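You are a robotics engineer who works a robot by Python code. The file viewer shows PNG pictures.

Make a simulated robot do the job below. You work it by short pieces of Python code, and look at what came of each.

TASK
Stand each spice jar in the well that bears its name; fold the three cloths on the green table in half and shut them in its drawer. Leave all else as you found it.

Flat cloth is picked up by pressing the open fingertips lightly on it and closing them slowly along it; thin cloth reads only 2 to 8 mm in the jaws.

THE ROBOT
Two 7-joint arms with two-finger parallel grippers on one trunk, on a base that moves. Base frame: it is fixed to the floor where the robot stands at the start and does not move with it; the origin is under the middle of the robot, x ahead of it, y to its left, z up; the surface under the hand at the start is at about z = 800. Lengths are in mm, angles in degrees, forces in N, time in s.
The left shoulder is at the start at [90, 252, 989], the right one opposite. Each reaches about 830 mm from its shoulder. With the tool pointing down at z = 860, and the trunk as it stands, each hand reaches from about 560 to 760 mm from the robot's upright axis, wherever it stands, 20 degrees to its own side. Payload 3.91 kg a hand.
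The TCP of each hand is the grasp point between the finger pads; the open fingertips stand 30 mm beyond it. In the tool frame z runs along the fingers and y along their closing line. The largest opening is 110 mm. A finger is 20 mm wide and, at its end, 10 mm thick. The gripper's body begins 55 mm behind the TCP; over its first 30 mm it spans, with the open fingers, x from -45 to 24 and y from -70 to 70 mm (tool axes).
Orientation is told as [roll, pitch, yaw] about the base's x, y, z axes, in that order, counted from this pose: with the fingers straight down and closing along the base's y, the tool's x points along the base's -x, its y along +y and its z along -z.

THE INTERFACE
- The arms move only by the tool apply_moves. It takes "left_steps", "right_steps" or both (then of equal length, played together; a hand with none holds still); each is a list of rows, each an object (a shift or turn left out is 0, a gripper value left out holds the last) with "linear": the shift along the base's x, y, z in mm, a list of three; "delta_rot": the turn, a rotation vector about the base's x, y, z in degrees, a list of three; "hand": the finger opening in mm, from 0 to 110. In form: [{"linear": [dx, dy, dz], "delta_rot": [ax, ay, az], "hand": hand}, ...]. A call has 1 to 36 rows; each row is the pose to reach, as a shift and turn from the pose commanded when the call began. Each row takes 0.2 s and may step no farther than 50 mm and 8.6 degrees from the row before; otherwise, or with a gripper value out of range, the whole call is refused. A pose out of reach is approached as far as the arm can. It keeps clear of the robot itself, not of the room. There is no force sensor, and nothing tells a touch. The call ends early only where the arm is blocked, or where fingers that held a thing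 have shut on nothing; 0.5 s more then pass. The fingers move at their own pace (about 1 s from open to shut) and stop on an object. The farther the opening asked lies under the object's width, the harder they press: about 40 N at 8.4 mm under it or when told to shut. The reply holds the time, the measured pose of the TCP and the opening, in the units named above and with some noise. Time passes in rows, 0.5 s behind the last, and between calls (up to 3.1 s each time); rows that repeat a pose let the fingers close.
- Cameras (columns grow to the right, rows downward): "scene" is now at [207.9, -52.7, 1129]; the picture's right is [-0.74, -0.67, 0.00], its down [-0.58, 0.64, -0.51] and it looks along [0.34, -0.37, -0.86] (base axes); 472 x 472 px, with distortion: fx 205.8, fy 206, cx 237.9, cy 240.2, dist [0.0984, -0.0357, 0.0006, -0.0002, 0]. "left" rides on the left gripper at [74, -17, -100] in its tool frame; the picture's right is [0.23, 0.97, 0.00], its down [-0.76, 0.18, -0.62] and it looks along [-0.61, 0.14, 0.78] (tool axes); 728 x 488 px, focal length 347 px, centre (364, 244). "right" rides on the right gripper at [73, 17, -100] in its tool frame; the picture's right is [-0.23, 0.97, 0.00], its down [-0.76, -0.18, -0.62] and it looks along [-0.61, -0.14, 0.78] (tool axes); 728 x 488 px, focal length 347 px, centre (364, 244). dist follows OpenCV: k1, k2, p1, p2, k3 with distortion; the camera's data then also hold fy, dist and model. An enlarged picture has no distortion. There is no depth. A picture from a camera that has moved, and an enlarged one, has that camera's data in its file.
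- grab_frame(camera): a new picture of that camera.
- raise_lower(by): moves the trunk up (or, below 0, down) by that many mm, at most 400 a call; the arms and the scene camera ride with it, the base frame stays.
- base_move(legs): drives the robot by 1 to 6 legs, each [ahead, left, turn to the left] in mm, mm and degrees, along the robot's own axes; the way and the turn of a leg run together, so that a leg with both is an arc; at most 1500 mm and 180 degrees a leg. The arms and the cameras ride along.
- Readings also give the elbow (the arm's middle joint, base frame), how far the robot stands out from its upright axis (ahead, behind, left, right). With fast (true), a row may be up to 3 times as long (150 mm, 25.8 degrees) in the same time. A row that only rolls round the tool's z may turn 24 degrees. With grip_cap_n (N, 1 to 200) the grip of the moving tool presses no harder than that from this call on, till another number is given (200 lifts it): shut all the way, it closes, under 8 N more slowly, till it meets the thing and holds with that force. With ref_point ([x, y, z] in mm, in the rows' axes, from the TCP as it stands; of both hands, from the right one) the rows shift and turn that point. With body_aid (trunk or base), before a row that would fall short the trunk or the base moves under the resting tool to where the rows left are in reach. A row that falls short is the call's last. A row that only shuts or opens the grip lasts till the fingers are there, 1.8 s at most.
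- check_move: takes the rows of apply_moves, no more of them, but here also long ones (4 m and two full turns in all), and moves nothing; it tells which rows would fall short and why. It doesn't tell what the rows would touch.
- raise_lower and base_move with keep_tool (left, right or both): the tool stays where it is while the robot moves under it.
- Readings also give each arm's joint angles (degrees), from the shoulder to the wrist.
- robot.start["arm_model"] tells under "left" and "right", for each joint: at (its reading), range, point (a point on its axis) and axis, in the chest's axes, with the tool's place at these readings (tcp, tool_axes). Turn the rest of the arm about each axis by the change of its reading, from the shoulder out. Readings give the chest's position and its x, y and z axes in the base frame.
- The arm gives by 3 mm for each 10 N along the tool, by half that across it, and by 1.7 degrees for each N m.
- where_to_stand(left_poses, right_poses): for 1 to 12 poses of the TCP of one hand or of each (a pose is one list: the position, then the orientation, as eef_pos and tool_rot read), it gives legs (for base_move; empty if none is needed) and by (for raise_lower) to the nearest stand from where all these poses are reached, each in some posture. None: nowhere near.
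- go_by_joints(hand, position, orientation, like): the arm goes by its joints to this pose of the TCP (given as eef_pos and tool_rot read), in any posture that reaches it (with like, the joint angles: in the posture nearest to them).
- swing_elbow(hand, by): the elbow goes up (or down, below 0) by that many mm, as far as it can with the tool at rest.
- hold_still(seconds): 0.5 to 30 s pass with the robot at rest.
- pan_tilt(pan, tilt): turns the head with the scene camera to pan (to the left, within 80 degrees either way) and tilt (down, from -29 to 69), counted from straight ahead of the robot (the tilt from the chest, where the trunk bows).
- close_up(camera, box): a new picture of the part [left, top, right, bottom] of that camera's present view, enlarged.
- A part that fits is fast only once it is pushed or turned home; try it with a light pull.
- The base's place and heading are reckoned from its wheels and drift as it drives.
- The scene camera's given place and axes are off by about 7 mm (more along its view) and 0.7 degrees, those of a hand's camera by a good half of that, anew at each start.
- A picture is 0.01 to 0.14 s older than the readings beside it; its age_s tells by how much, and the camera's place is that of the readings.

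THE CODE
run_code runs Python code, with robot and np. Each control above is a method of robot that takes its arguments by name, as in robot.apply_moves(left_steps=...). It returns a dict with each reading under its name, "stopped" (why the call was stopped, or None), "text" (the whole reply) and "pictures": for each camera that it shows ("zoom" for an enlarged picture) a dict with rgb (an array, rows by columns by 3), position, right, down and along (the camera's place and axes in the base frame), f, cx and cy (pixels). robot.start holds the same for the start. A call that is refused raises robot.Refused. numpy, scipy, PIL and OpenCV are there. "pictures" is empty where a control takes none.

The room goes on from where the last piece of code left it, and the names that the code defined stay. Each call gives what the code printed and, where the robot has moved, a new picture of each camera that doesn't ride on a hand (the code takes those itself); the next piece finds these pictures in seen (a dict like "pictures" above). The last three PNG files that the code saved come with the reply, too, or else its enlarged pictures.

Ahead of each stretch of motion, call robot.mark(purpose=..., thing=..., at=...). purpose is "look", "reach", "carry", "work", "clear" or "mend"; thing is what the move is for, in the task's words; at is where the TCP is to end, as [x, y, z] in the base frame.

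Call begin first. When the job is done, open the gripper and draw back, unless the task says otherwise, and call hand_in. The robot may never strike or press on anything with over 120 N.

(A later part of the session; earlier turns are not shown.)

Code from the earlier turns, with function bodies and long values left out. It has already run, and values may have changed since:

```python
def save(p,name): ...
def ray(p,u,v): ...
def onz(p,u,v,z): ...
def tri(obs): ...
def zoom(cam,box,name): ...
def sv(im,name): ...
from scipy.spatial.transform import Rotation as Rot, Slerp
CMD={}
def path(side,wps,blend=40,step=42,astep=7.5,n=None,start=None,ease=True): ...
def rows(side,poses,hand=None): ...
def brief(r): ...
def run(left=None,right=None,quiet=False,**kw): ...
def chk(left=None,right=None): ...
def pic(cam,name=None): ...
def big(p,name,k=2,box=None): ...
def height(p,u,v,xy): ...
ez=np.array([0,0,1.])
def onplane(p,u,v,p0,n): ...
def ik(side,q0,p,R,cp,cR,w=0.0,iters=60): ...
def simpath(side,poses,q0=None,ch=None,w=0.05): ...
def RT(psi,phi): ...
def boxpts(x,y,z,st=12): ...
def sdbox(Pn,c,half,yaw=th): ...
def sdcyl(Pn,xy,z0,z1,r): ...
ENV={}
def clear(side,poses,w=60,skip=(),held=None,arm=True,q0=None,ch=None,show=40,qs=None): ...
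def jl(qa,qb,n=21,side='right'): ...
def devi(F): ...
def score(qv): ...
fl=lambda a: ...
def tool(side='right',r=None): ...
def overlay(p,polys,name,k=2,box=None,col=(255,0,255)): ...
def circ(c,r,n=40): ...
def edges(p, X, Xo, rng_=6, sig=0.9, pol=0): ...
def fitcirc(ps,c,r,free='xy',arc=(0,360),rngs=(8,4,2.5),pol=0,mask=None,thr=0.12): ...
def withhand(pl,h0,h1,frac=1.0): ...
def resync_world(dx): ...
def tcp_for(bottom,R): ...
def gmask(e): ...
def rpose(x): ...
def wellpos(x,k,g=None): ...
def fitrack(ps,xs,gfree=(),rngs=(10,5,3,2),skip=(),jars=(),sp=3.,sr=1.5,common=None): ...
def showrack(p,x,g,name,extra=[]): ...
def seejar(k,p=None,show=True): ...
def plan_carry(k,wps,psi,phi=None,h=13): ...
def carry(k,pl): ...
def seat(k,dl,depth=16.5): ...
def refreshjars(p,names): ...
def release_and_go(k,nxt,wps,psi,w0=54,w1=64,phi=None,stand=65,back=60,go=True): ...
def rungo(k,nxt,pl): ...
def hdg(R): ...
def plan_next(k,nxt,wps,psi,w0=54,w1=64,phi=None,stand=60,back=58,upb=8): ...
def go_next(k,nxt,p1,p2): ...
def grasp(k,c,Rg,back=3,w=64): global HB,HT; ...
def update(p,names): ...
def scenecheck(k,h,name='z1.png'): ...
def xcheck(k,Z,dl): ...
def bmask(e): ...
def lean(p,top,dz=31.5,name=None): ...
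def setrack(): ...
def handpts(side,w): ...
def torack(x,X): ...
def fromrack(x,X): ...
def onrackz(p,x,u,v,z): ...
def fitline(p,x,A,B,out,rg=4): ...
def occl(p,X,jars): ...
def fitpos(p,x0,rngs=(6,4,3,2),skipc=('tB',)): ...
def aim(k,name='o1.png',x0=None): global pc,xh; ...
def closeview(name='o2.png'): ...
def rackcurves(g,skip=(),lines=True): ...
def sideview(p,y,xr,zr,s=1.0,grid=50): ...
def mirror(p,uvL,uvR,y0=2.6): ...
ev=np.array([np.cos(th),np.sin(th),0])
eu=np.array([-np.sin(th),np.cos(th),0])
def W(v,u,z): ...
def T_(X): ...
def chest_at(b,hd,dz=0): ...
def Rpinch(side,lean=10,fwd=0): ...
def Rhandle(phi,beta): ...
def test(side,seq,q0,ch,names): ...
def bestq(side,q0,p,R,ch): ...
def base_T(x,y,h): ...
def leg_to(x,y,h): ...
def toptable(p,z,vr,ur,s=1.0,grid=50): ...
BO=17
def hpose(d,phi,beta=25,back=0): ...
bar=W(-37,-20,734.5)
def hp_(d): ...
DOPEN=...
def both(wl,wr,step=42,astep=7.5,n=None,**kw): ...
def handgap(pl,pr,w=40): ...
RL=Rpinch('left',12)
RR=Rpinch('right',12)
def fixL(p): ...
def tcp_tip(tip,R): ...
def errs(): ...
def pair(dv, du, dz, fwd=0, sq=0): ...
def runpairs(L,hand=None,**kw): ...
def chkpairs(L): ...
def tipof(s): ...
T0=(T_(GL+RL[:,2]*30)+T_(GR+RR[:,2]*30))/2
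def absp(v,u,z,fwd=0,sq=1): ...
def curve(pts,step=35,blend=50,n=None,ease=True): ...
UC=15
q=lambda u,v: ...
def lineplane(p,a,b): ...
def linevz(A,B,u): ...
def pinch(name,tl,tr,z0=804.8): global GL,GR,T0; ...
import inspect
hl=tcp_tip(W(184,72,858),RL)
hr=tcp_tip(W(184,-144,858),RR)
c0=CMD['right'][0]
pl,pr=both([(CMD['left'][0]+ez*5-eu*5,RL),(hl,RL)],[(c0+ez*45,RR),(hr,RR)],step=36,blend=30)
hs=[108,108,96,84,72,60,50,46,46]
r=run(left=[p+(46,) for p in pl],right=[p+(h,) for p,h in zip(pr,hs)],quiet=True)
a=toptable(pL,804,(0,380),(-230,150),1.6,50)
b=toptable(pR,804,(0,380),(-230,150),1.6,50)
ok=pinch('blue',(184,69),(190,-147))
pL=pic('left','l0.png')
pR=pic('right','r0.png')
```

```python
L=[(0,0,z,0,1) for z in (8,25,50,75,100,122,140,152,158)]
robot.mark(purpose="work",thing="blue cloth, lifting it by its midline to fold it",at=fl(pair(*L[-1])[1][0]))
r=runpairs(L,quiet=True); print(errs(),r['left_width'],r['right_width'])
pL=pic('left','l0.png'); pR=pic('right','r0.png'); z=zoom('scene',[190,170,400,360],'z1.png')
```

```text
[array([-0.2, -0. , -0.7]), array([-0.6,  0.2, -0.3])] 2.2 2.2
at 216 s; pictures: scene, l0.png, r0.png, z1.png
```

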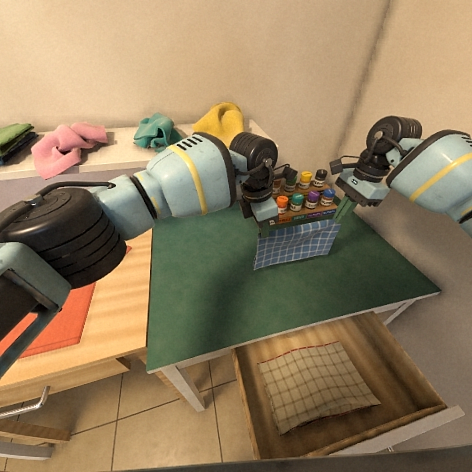

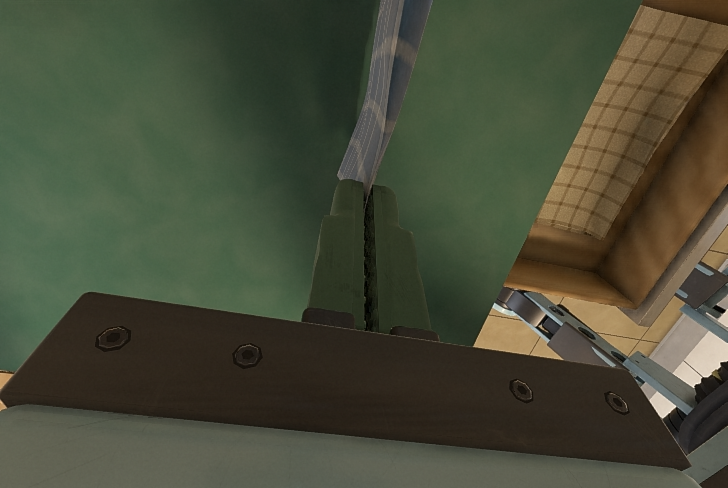

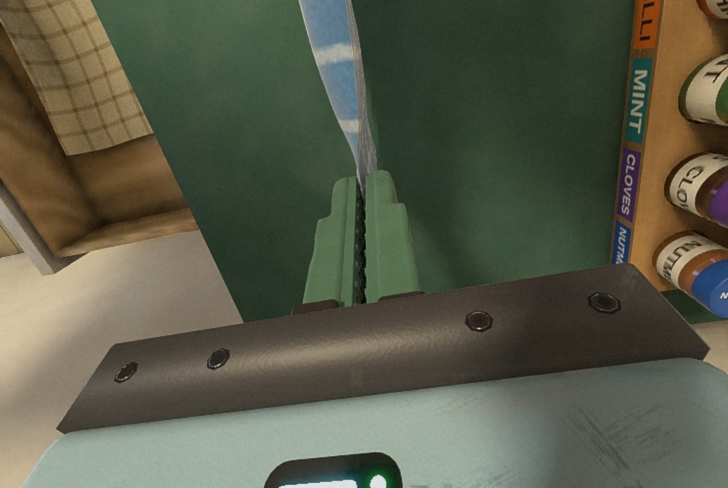

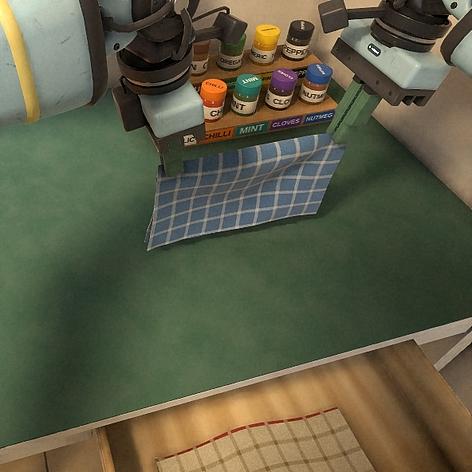

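```python
C=curve([T0+[0,0,158],(20,UC,962),(-28,UC,935),(-29,UC,852)],step=32,blend=60)
print([c.round() for c in C])
L=[absp(*c) for c in C]
r=chkpairs(L)
robot.mark(purpose="carry",thing="blue cloth, into the drawer",at=fl(pair(*L[-1])[1][0]))
r=runpairs(L,quiet=True); print(errs(),r['left_width'],r['right_width'])
pL=pic('left','l0.png'); pR=pic('right','r0.png'); z=zoom('scene',[220,260,460,470],'z1.png')
```

```text
[array([170., -34., 966.]), array([142., -24., 965.]), array([113., -15., 964.]), array([ 83.,  -6., 964.]), array([ 54.,   4., 962.]), array([ 25.,  11., 958.]), array([ -4.,  15., 949.]), array([-23.,  15., 926.]), array([-28.,  15., 896.]), array([-29.,  15., 866.]), array([-29.,  15., 852.])]
every row is in reach
[array([ 0.4, -0.2, -0.8]), array([ 0.1,  0.7, -0.4])] 2.2 2.2
at 220 s; pictures: scene, l0.png, r0.png, z1.png
```

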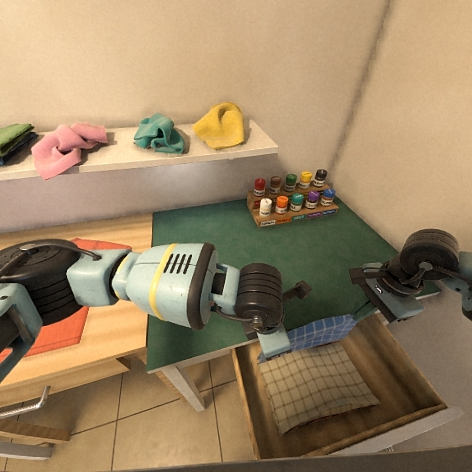

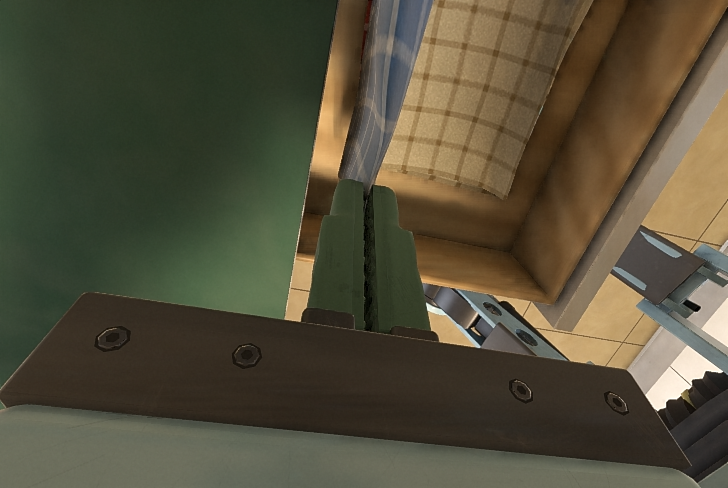

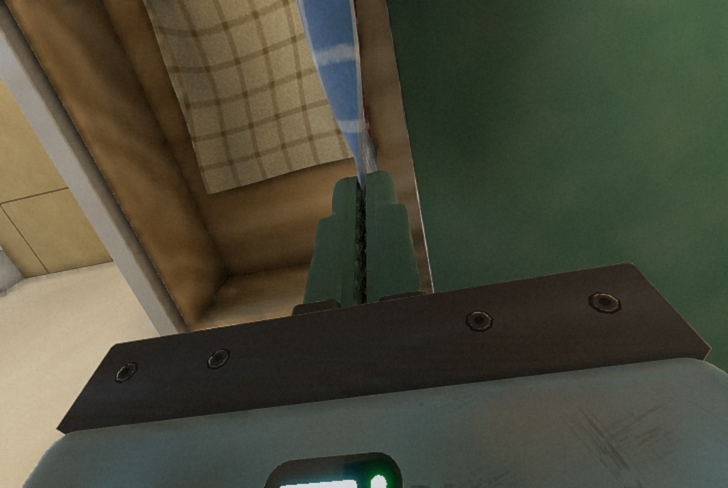

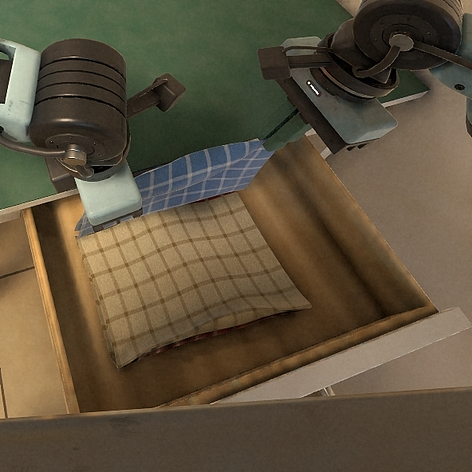

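```python
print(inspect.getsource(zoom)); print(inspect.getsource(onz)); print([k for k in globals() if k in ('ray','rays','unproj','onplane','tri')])
z=zoom('scene',[250,300,370,380],'z1.png')
print(z['rgb'].shape)
big
```

```text
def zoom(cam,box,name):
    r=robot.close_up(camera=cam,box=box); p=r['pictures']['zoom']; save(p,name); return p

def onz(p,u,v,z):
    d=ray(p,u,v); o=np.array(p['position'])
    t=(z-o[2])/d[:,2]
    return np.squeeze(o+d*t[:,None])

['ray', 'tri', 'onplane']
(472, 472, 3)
at 220 s; pictures: z1.png
```

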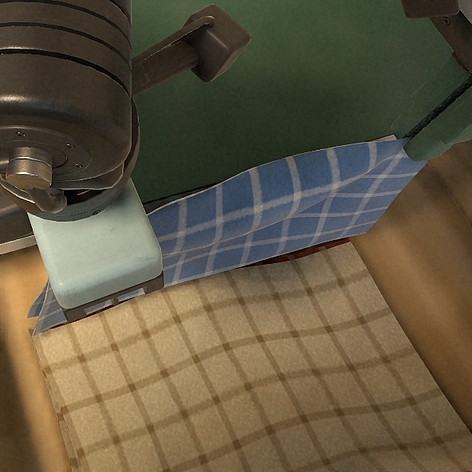

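```python
o=np.array(z['position']); print(T_(o))
for nm,(u,v) in dict(bl_front=(33,335),bl_back=(28,318),br=(368,233),tr=(421,158),beigeL=(33,333),beigeR=(350,243)).items():
    d=ray(z,u,v).reshape(3)
    print(nm,[T_(o+d*((zz-o[2])/d[2])).round() for zz in (695,710,725,740)])
```

```text
[-182.2  247.2 1349.5]
bl_front [array([-31., 146., 695.]), array([-35., 148., 710.]), array([-38., 150., 725.]), array([-42., 153., 740.])]
bl_back [array([-20., 146., 695.]), array([-24., 148., 710.]), array([-28., 150., 725.]), array([-31., 153., 740.])]
br [array([ -36., -120.,  695.]), array([ -39., -112.,  710.]), array([ -42., -103.,  725.]), array([-46., -95., 740.])]
tr [array([   3., -196.,  695.]), array([  -1., -186.,  710.]), array([  -5., -176.,  725.]), array([ -10., -166.,  740.])]
beigeL [array([-30., 145., 695.]), array([-34., 148., 710.]), array([-37., 150., 725.]), array([-41., 152., 740.])]
beigeR [array([ -38., -103.,  695.]), array([-41., -95., 710.]), array([-45., -87., 725.]), array([-48., -79., 740.])]
at 220 s; pictures: none, as the robot has not moved
```

```python
C=curve([(-29,UC,852),(-31,UC,836),(-162,UC,711)],step=18,blend=10)
L=[absp(*c) for c in C]
r=chkpairs(L)
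robot.mark(purpose="carry",thing="blue cloth, laying it folded in the drawer",at=fl(pair(*L[-1])[1][0]))
r=runpairs(L,quiet=True); print(errs(),r['left_width'],r['right_width'])
pL=pic('left','l0.png'); pR=pic('right','r0.png'); z=zoom('scene',[220,260,460,470],'z1.png')
```

```text
every row is in reach
[array([-0.3,  0.1,  0.5]), array([0.4, 0.1, 0. ])] 2.2 2.2
at 223 s; pictures: scene, l0.png, r0.png, z1.png
```

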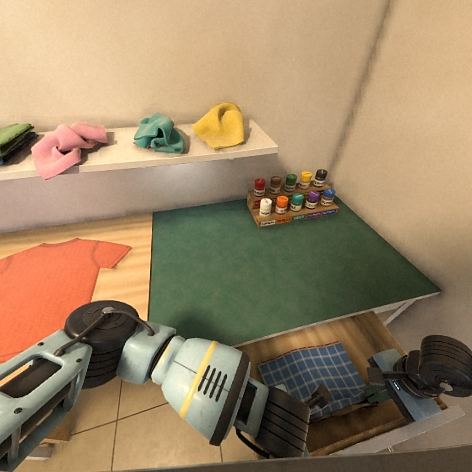

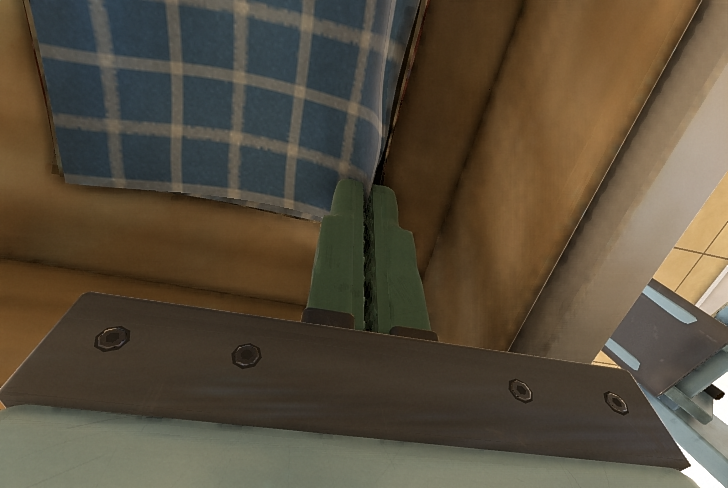

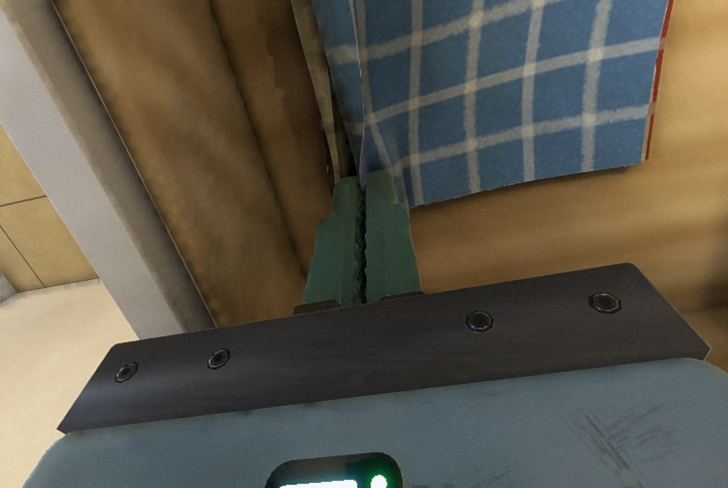

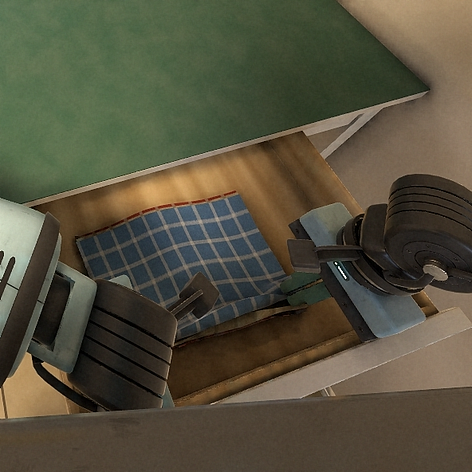

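```python
robot.mark(purpose="clear",thing="blue cloth",at=fl(pair(*absp(-160,UC,845))[1][0]))
L=[absp(-163,UC,708)]*4+[absp(-163,UC,z) for z in (718,742,775,808,833,845)]
r=runpairs(L,hand=[0,12,26,42]+[42]*6,quiet=True); print(errs(),r['left_width'],r['right_width'])
pL=pic('left','l0.png'); pR=pic('right','r0.png'); z=zoom('scene',[220,260,460,470],'z1.png')
print(brief(r))
```

```text
[array([-0.2,  0.6, -0.2]), array([-0.5,  0.3,  0.4])] 42.2 42.2
t=230.7 stop=None
 left [176.0, -206.3, 873.6] [-0.4, 12.0, 84.2] w=42.2 q=[90.9, -5.2, -98.9, 116.9, -121.0, 85.7, 44.5] el=[397.1, 49.8, 1050.1]
 right [160.3, -432.6, 875.3] [0.0, 11.9, -95.5] w=42.2 q=[49.8, 90.5, -53.9, 138.3, -100.2, 65.0, -54.4] el=[-99.1, -609.0, 1165.0]
 base [0.2, -27.4, -17.2] out [440.0, 280.0, 310.0, 650.0] chest [32.5, -37.4, 1183.6] [0.8809, -0.2744, -0.3858]
at 231 s; pictures: scene, l0.png, r0.png, z1.png
```

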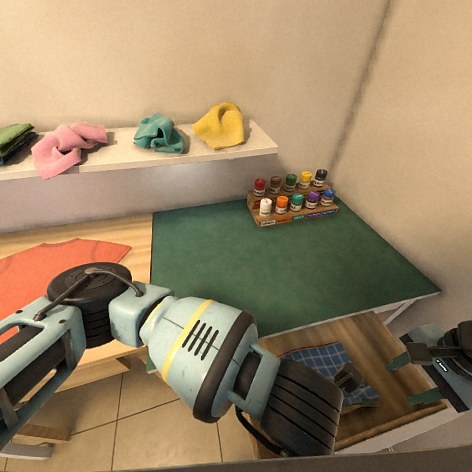

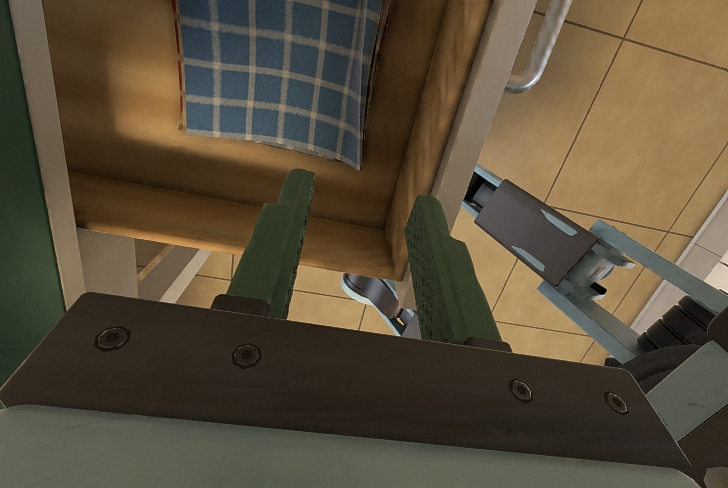

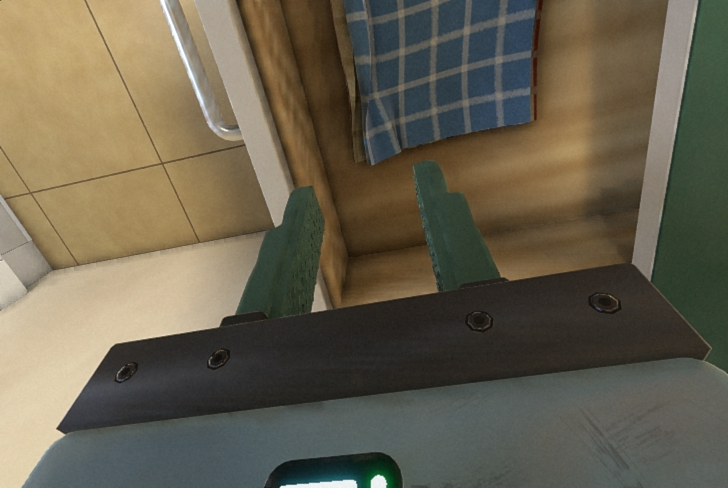

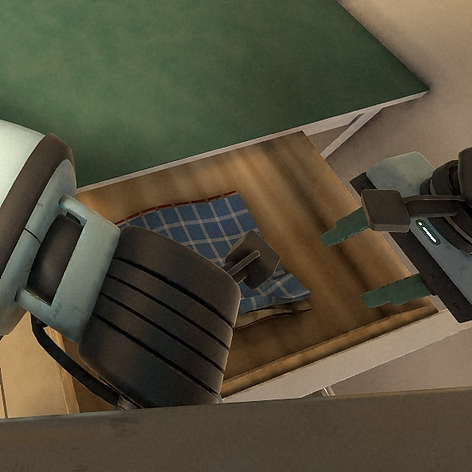

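```python
a=zoom('right',[300,0,560,200],'z1.png'); b=zoom('left',[150,0,410,200],'z2.png')
print(DOPEN, BO, T_(hp_(DOPEN)[0]), T_(CMD['right'][0]))
print(CMD['right'][1].round(2)); print(hp_(DOPEN)[1].round(2))
print(np.degrees(Rot.from_matrix(hp_(DOPEN)[1]@CMD['right'][1].T).magnitude()))
print(list(ENV.keys()))
# handle measure
for px in [(176,20),(205,90),(222,130)]:
    print(T_(onz(pR,*px,734.5)))
for px in [(556,15),(530,70)]:
    print(T_(onz(fixL(pL),*px,734.5)))
print(T_(bar-ev*DOPEN))
```

```text
234.2607046261208 17 [-272.8  -27.2  749.8] [-160.   -98.2  874.9]
[[ 0.1  1.   0. ]
 [ 1.  -0.1  0.2]
 [ 0.2  0.  -1. ]]
[[ 0.   1.   0.1]
 [ 0.9 -0.1  0.4]
 [ 0.4  0.1 -0.9]]
14.187202476783133
['shelf', 'table', 'wtable', 'backwall', 'rwall', 'racklo', 'rackup', 'dfront', 'dleft', 'dright', 'dfloor']
[-265.6    9.7  734.5]
[-264.8  -32.2  734.5]
[-263.9  -59.4  734.5]
[-268.1   16.8  734.5]
[-265.3   48.5  734.5]
[-271.3  -20.   734.5]
at 231 s; pictures: z1.png, z2.png
```

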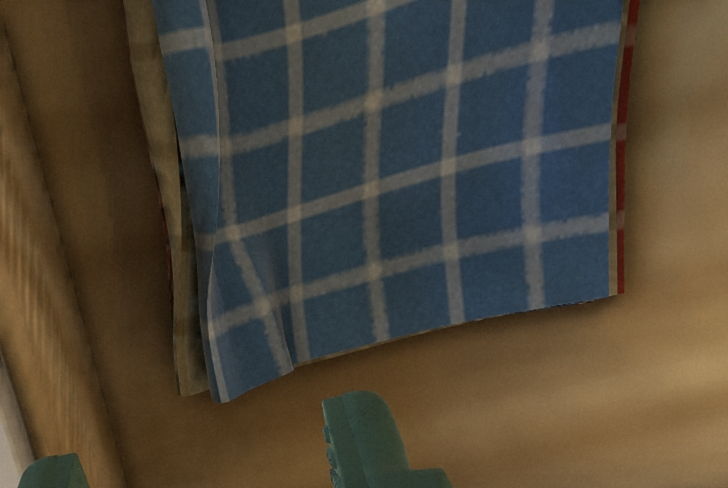

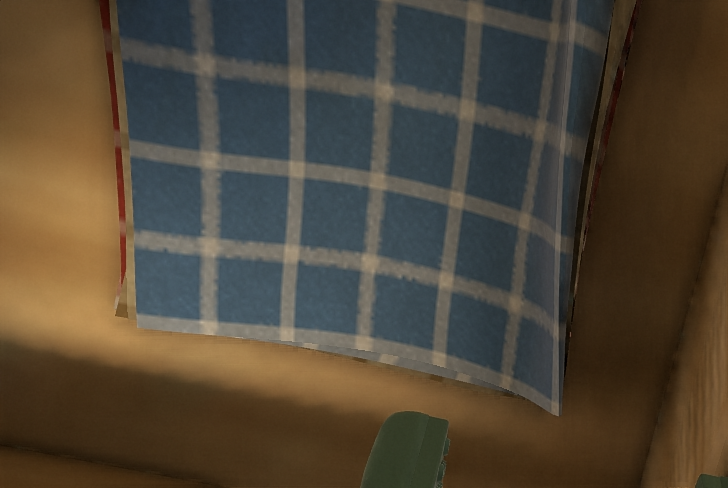

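```python
z=zoom('scene',[330,360,400,430],'z1.png')
```

```text
at 231 s; pictures: z1.png
```

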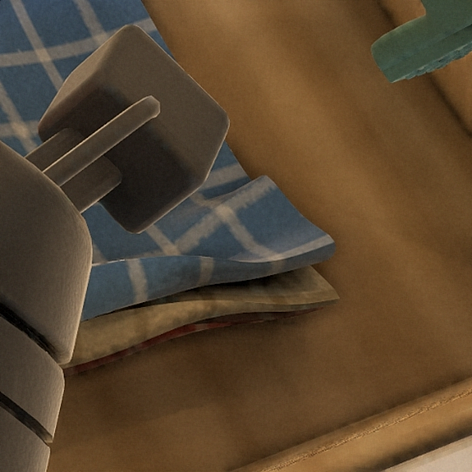

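```python
for nm,s_,r_ in [('bluefold',(334,243),(221,402)),('bluebump',(266,176),(294,368)),('beigefold',(338,298),(180,395))]:
    X,res=tri([(z,*s_),(a,*r_)]); print(nm,T_(X),res)
# plan
H,RH=hp_(DOPEN)
wp1=(H+ez*72-eu*55,Rhandle(0,30))
pre=(H-RH[:,2]*38,RH)
pr=path('right',[(CMD['right'][0]-ev*70-eu*5-ez*5,Rhandle(0,18)),wp1,pre,(H,RH)],step=30,blend=30)
print(len(pr)); print([T_(p[0]+p[1][:,2]*30).round() for p in pr])
Lend=tcp_tip(W(-40,330,930),RL)
pl=path('left',[(Lend,RL)],n=len(pr))
print(handgap(pl,pr))
chk(left=pl,right=pr)
clear('right',[p+(30,) for p in pr],show=70); clear('left',[p+(46,) for p in pl],show=90)
```

```text
bluefold [-169.1 -114.9  704.4] [2.7 2.7]
bluebump [-143.6 -110.4  695.9] [3.3 3.3]
beigefold [-183.6 -113.   689.2] [2.2 2.2]
9
[array([-175.,  -92.,  845.]), array([-203.,  -93.,  843.]), array([-230.,  -90.,  835.]), array([-251.,  -81.,  819.]), array([-266.,  -68.,  800.]), array([-273.,  -51.,  779.]), array([-273.,  -34.,  758.]), array([-271.,  -20.,  734.]), array([-270.,  -15.,  723.])]
73.36827275612575
every row is in reach
  ik err 0.0 q end [  35.5   87.5  -81.9  135.5 -136.2   27.9  -44.4]
  clear [(4.4, 'finger', 'dfront', 8), (20.2, 'body', 'dfront', 8), (37.3, 'arm', 'rwall', 0), (40.4, 'finger', 'dfloor', 8), (67.1, 'wrist', 'dfront', 8)]
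  ik err 0.0 q end [ 108.4   42.9  -93.   142.4 -101.1   77.8   22. ]
  clear [(79.9, 'finger', 'dfront', 0)]
at 231 s; pictures: scene
```

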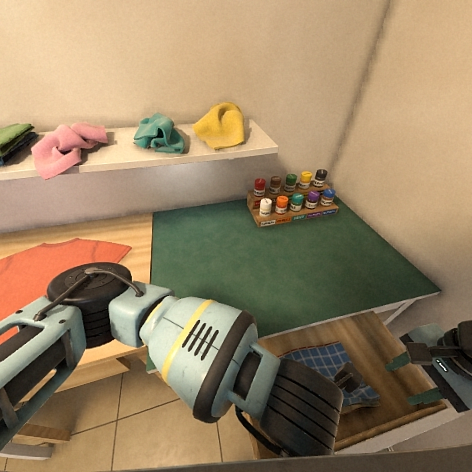

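```python
pR=pic('right'); pLf=fixL(pic('left'))
a1=toptable(pR,734.5,(-310,-190),(-110,110),3,10); a2=toptable(pLf,734.5,(-310,-190),(-110,110),3,10)
b1=toptable(pR,774,(-310,-190),(-110,110),3,10); b2=toptable(pLf,774,(-310,-190),(-110,110),3,10)
sv(np.concatenate([np.concatenate([a2,a1],1),np.concatenate([b2,b1],1)],0),'t0.png')
print(T_(pR['position']),T_(pLf['position']))
```

```text
[-143.8  -45.8  989.6] [-149.    73.5  984.3]
at 231 s; pictures: t0.png
```

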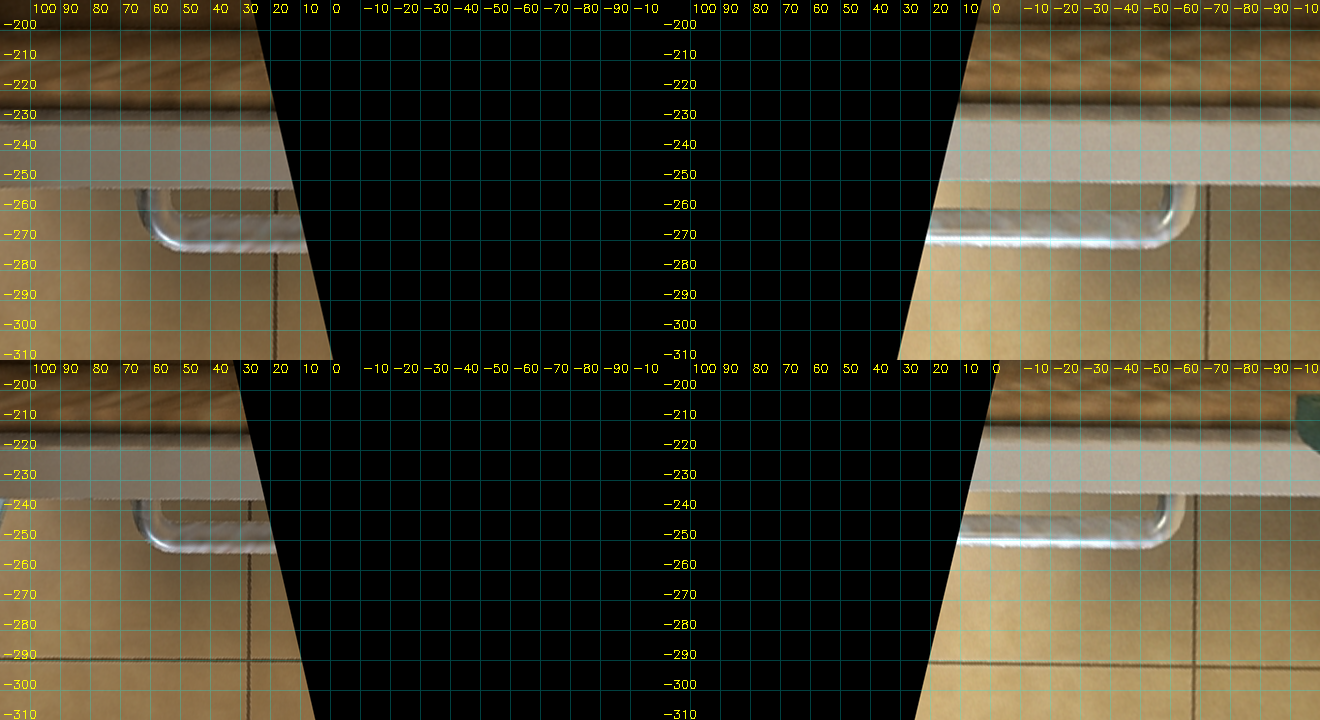

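```python
D0=232.0
H,RH=hp_(D0)
wp1=(H+ez*72-eu*55,Rhandle(0,30))
pre=(H-RH[:,2]*38,RH)
pr=path('right',[(CMD['right'][0]-ev*70-eu*5-ez*5,Rhandle(0,18)),wp1,pre],step=28,blend=30)
Lend=tcp_tip(W(-40,330,930),RL)
pl=path('left',[(Lend,RL)],n=len(pr))
print(len(pr),handgap(pl,pr)); chk(left=pl,right=pr)
robot.mark(purpose="reach",thing="drawer handle",at=fl(H))
r=run(left=withhand(pl,42,80),right=withhand(pr,42,27,0.7))
print(errs())
pR=pic('right','r0.png'); z=zoom('scene',[220,300,460,470],'z1.png')
```

```text
8 75.36272933665407
every row is in reach
t=232.7 stop=None
 left [321.5, -11.7, 959.0] [0.0, 12.2, 84.6] w=80.2 q=[102.3, 43.2, -86.8, 142.5, -102.1, 82.2, 20.9] el=[433.9, 316.8, 1129.0]
 right [52.4, -367.3, 783.9] [6.5, 25.2, -92.9] w=28.4 q=[39.6, 95.0, -83.3, 139.5, -127.3, 26.1, -51.5] el=[-121.0, -603.9, 1176.0]
 base [0.2, -27.4, -17.2] out [380.0, 280.0, 520.0, 650.0] chest [32.7, -37.6, 1183.1] [0.8804, -0.2742, -0.3869]
[array([ 0.4,  0. , -0.3]), array([ 0.1,  0.2, -0.2])]
at 233 s; pictures: scene, r0.png, z1.png
```

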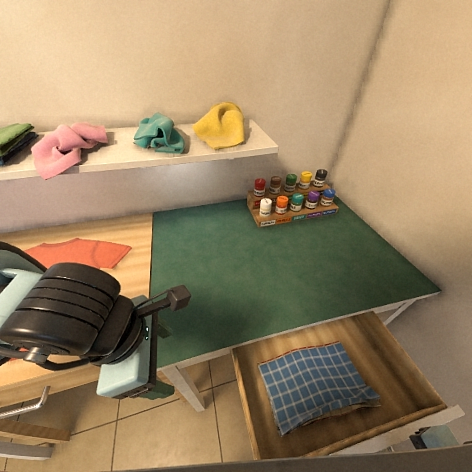

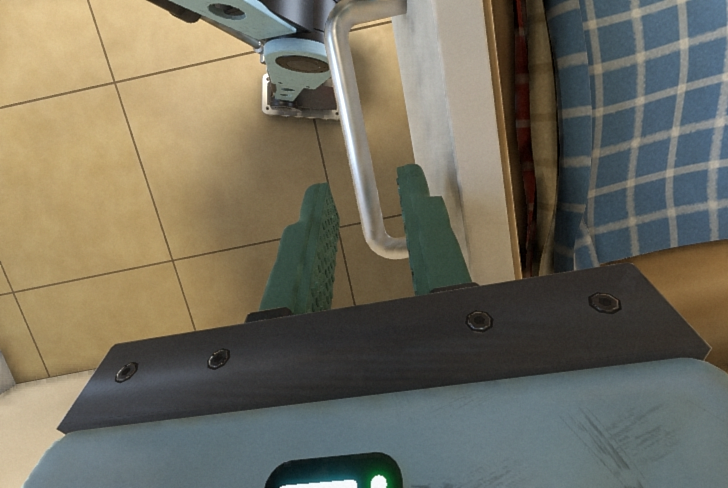

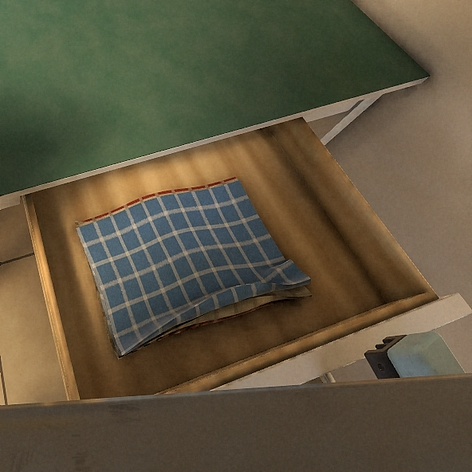

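```python
for px in [(341,70),(358,150),(372,220)]:
    print(T_(onz(pR,*px,734.5)))
print(T_(bar-ev*D0))
ds=[D0-(D0-6)*s for s in (0.05,0.14,0.26,0.38,0.5,0.62,0.74,0.85,0.93,0.98,1.0)]
pp=[(H-RH[:,2]*20,RH),(H-RH[:,2]*6,RH),(H,RH)]+[hp_(d) for d in ds]+[hp_(0)]
chk(right=pp)
clear('right',[p+(12,) for p in pp],show=60,skip=('dfront','dleft','dright','dfloor'))
```

```text
[-270.8   25.8  734.5]
[-270.7  -10.7  734.5]
[-271.1  -45.6  734.5]
[-269.   -20.   734.5]
every row is in reach
  ik err 0.0 q end [  41.    67.4  -63.8  117.3 -135.1   24.6  -54.9]
  clear [(21.7, 'body', 'table', 14), (31.1, 'finger', 'table', 14), (38.8, 'arm', 'rwall', 0)]
at 233 s; pictures: scene
```

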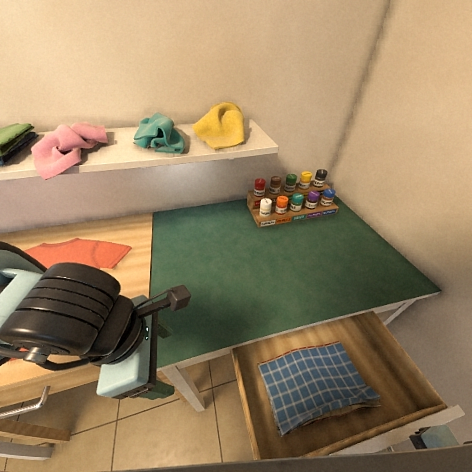

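```python
D0=233.5; H,RH=hp_(D0)
robot.mark(purpose="reach",thing="drawer handle",at=fl(H))
r=run(right=[(H-RH[:,2]*22,RH,27),(H-RH[:,2]*7,RH,27),(H,RH,27),(H,RH,4)],quiet=True)
print(errs(),r['right_width'])
if r['stopped'] is None and 9<r['right_width']<15 and np.abs(errs()[1]).max()<4:
    ds=[D0-(D0-4)*s for s in (0.04,0.12,0.23,0.35,0.47,0.59,0.71,0.82,0.91,0.97,1.0)]
    robot.mark(purpose="work",thing="drawer, pushing it shut",at=fl(hp_(0)[0]))
    r=run(right=[hp_(d)+(4,) for d in ds],quiet=True)
    print(errs(),r['right_width'])
pR=pic('right','r0.png'); z=zoom('scene',[220,260,460,440],'z1.png')
```

```text
[array([ 0.2, -0.2, -0.4]), array([-0.5,  0.1, -0.8])] 11.6
[array([ 0.1, -0.4, -0.3]), array([-0.8, -0.1, -0.6])] 11.8
at 237 s; pictures: scene, r0.png, z1.png
```

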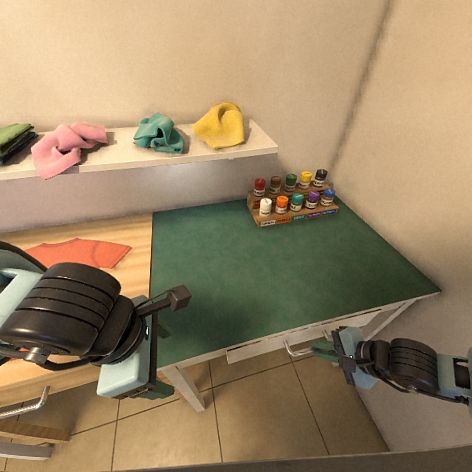

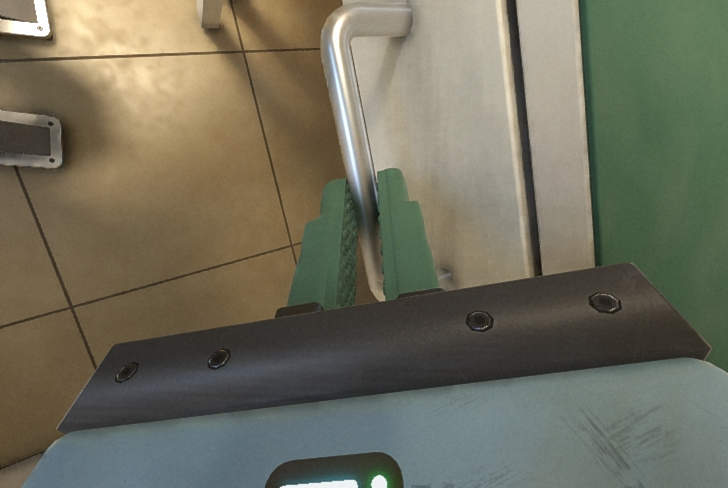

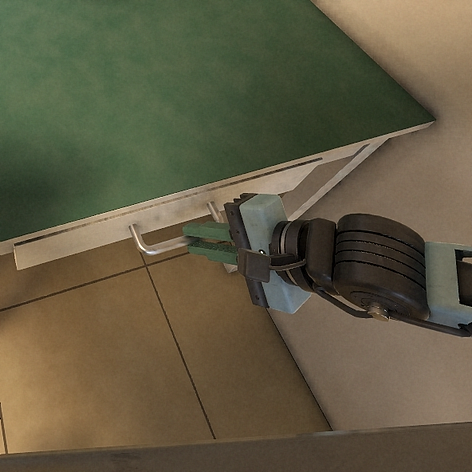

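```python
R0_=hp_(0)[1]
robot.mark(purpose="work",thing="drawer, pressing it home",at=fl(hp_(-3)[0]))
r=run(right=[hp_(0)+(4,),(hp_(0)[0]+ev*3.5,R0_,4)],quiet=True)
print(errs(),r['right_width'],T_(tool('right')[0]),T_(hp_(0)[0]))
pR=pic('right','r0.png'); z=zoom('scene',[220,260,460,440],'z1.png')
```

```text
[array([-0.8,  0. , -0.3]), array([-4.3, -0.1, -0.6])] 11.8 [-46.4 -27.3 746.7] [-45.6 -27.2 747.3]
at 238 s; pictures: scene, r0.png, z1.png
```

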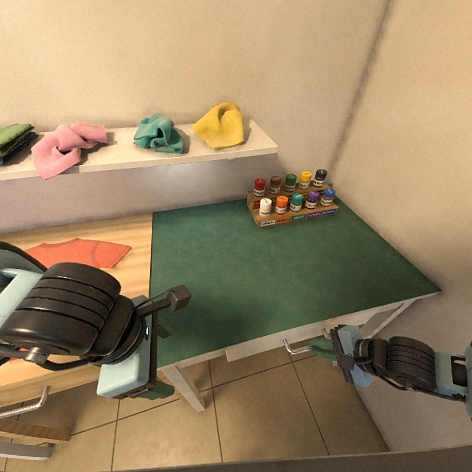

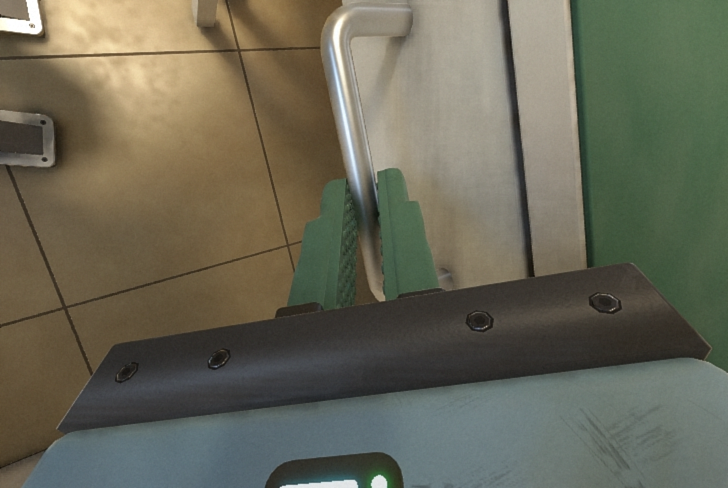

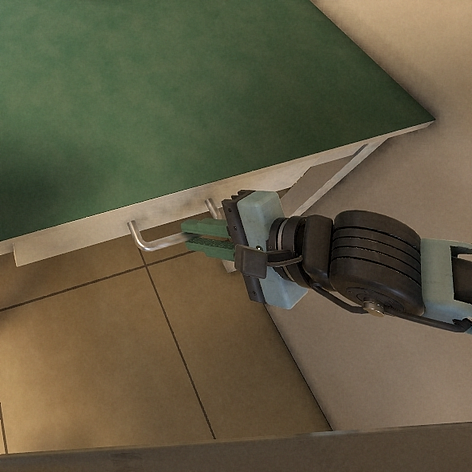

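```python
H0,R0_=hp_(0); H0=H0-ev*0.5
zt=R0_[:,2]
out=[(H0,R0_,27),(H0-zt*10,R0_,27),(H0-zt*32,R0_,27),(H0-zt*60-ev*6,R0_,36),(H0-zt*82-ev*16+ez*10,R0_,58),(H0-zt*96-ev*24+ez*22+eu*4,R0_,76),(H0-zt*102-ev*27+ez*28+eu*6,R0_,80)]
c=chk(right=out); cl=clear('right',out,show=70,skip=('dfront','dleft','dright','dfloor'))
if 'every row' in c['text'] and cl[0][0]>12:
    robot.mark(purpose="clear",thing="drawer handle",at=fl(out[-1][0]))
    r=run(right=out)
    pR=pic('right','r0.png'); z=zoom('scene',[200,260,440,440],'z1.png'); z2=zoom('scene',[240,150,350,240],'z2.png')
```

```text
every row is in reach
  ik err 0.0 q end [  44.5   94.5  -68.9  137.5 -133.7   15.7  -47.8]
  clear [(21.9, 'body', 'table', 0), (24.0, 'finger', 'table', 1), (37.4, 'arm', 'rwall', 5)]
t=239.3 stop=None
 left [321.2, -11.8, 958.8] [0.0, 12.1, 84.6] w=80.2 q=[102.4, 43.1, -86.8, 142.5, -102.1, 82.3, 21.1] el=[434.0, 315.9, 1128.9]
 right [198.4, -401.8, 851.9] [36.7, 20.6, -81.0] w=80.0 q=[48.8, 94.6, -73.4, 137.8, -134.7, 15.8, -47.1] el=[-116.0, -605.1, 1177.0]
 base [0.2, -27.4, -17.2] out [380.0, 280.0, 520.0, 660.0] chest [32.9, -37.5, 1182.8] [0.8803, -0.2742, -0.3872]
at 239 s; pictures: scene, r0.png, z1.png, z2.png
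```

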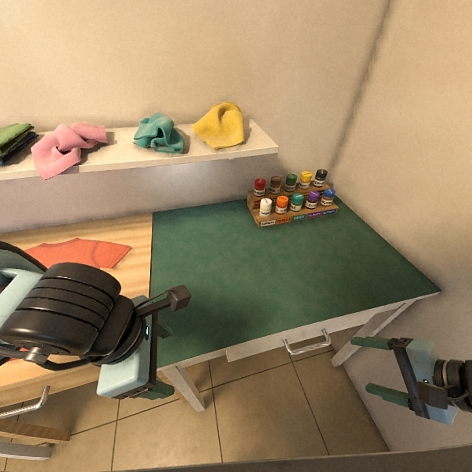

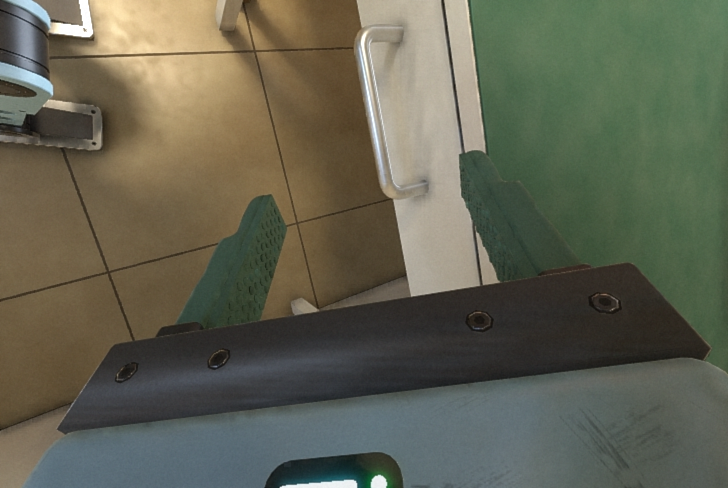

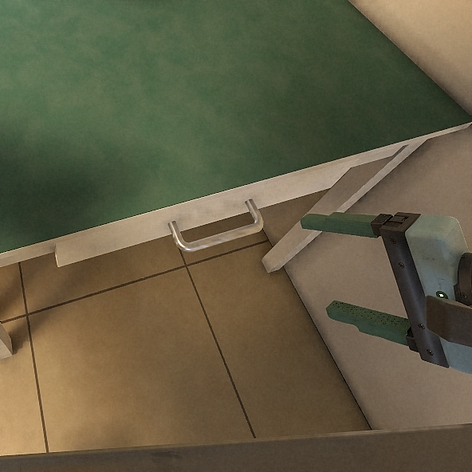

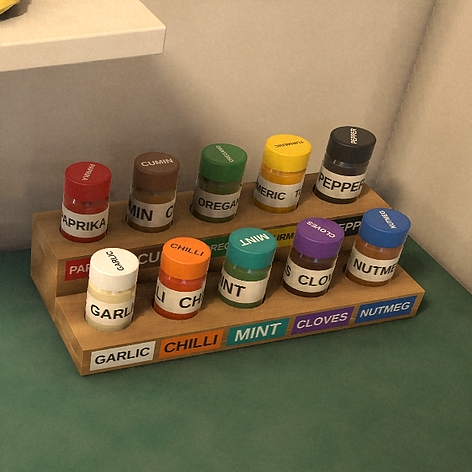

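Request:
hand_in()

```text
Handed in.
```

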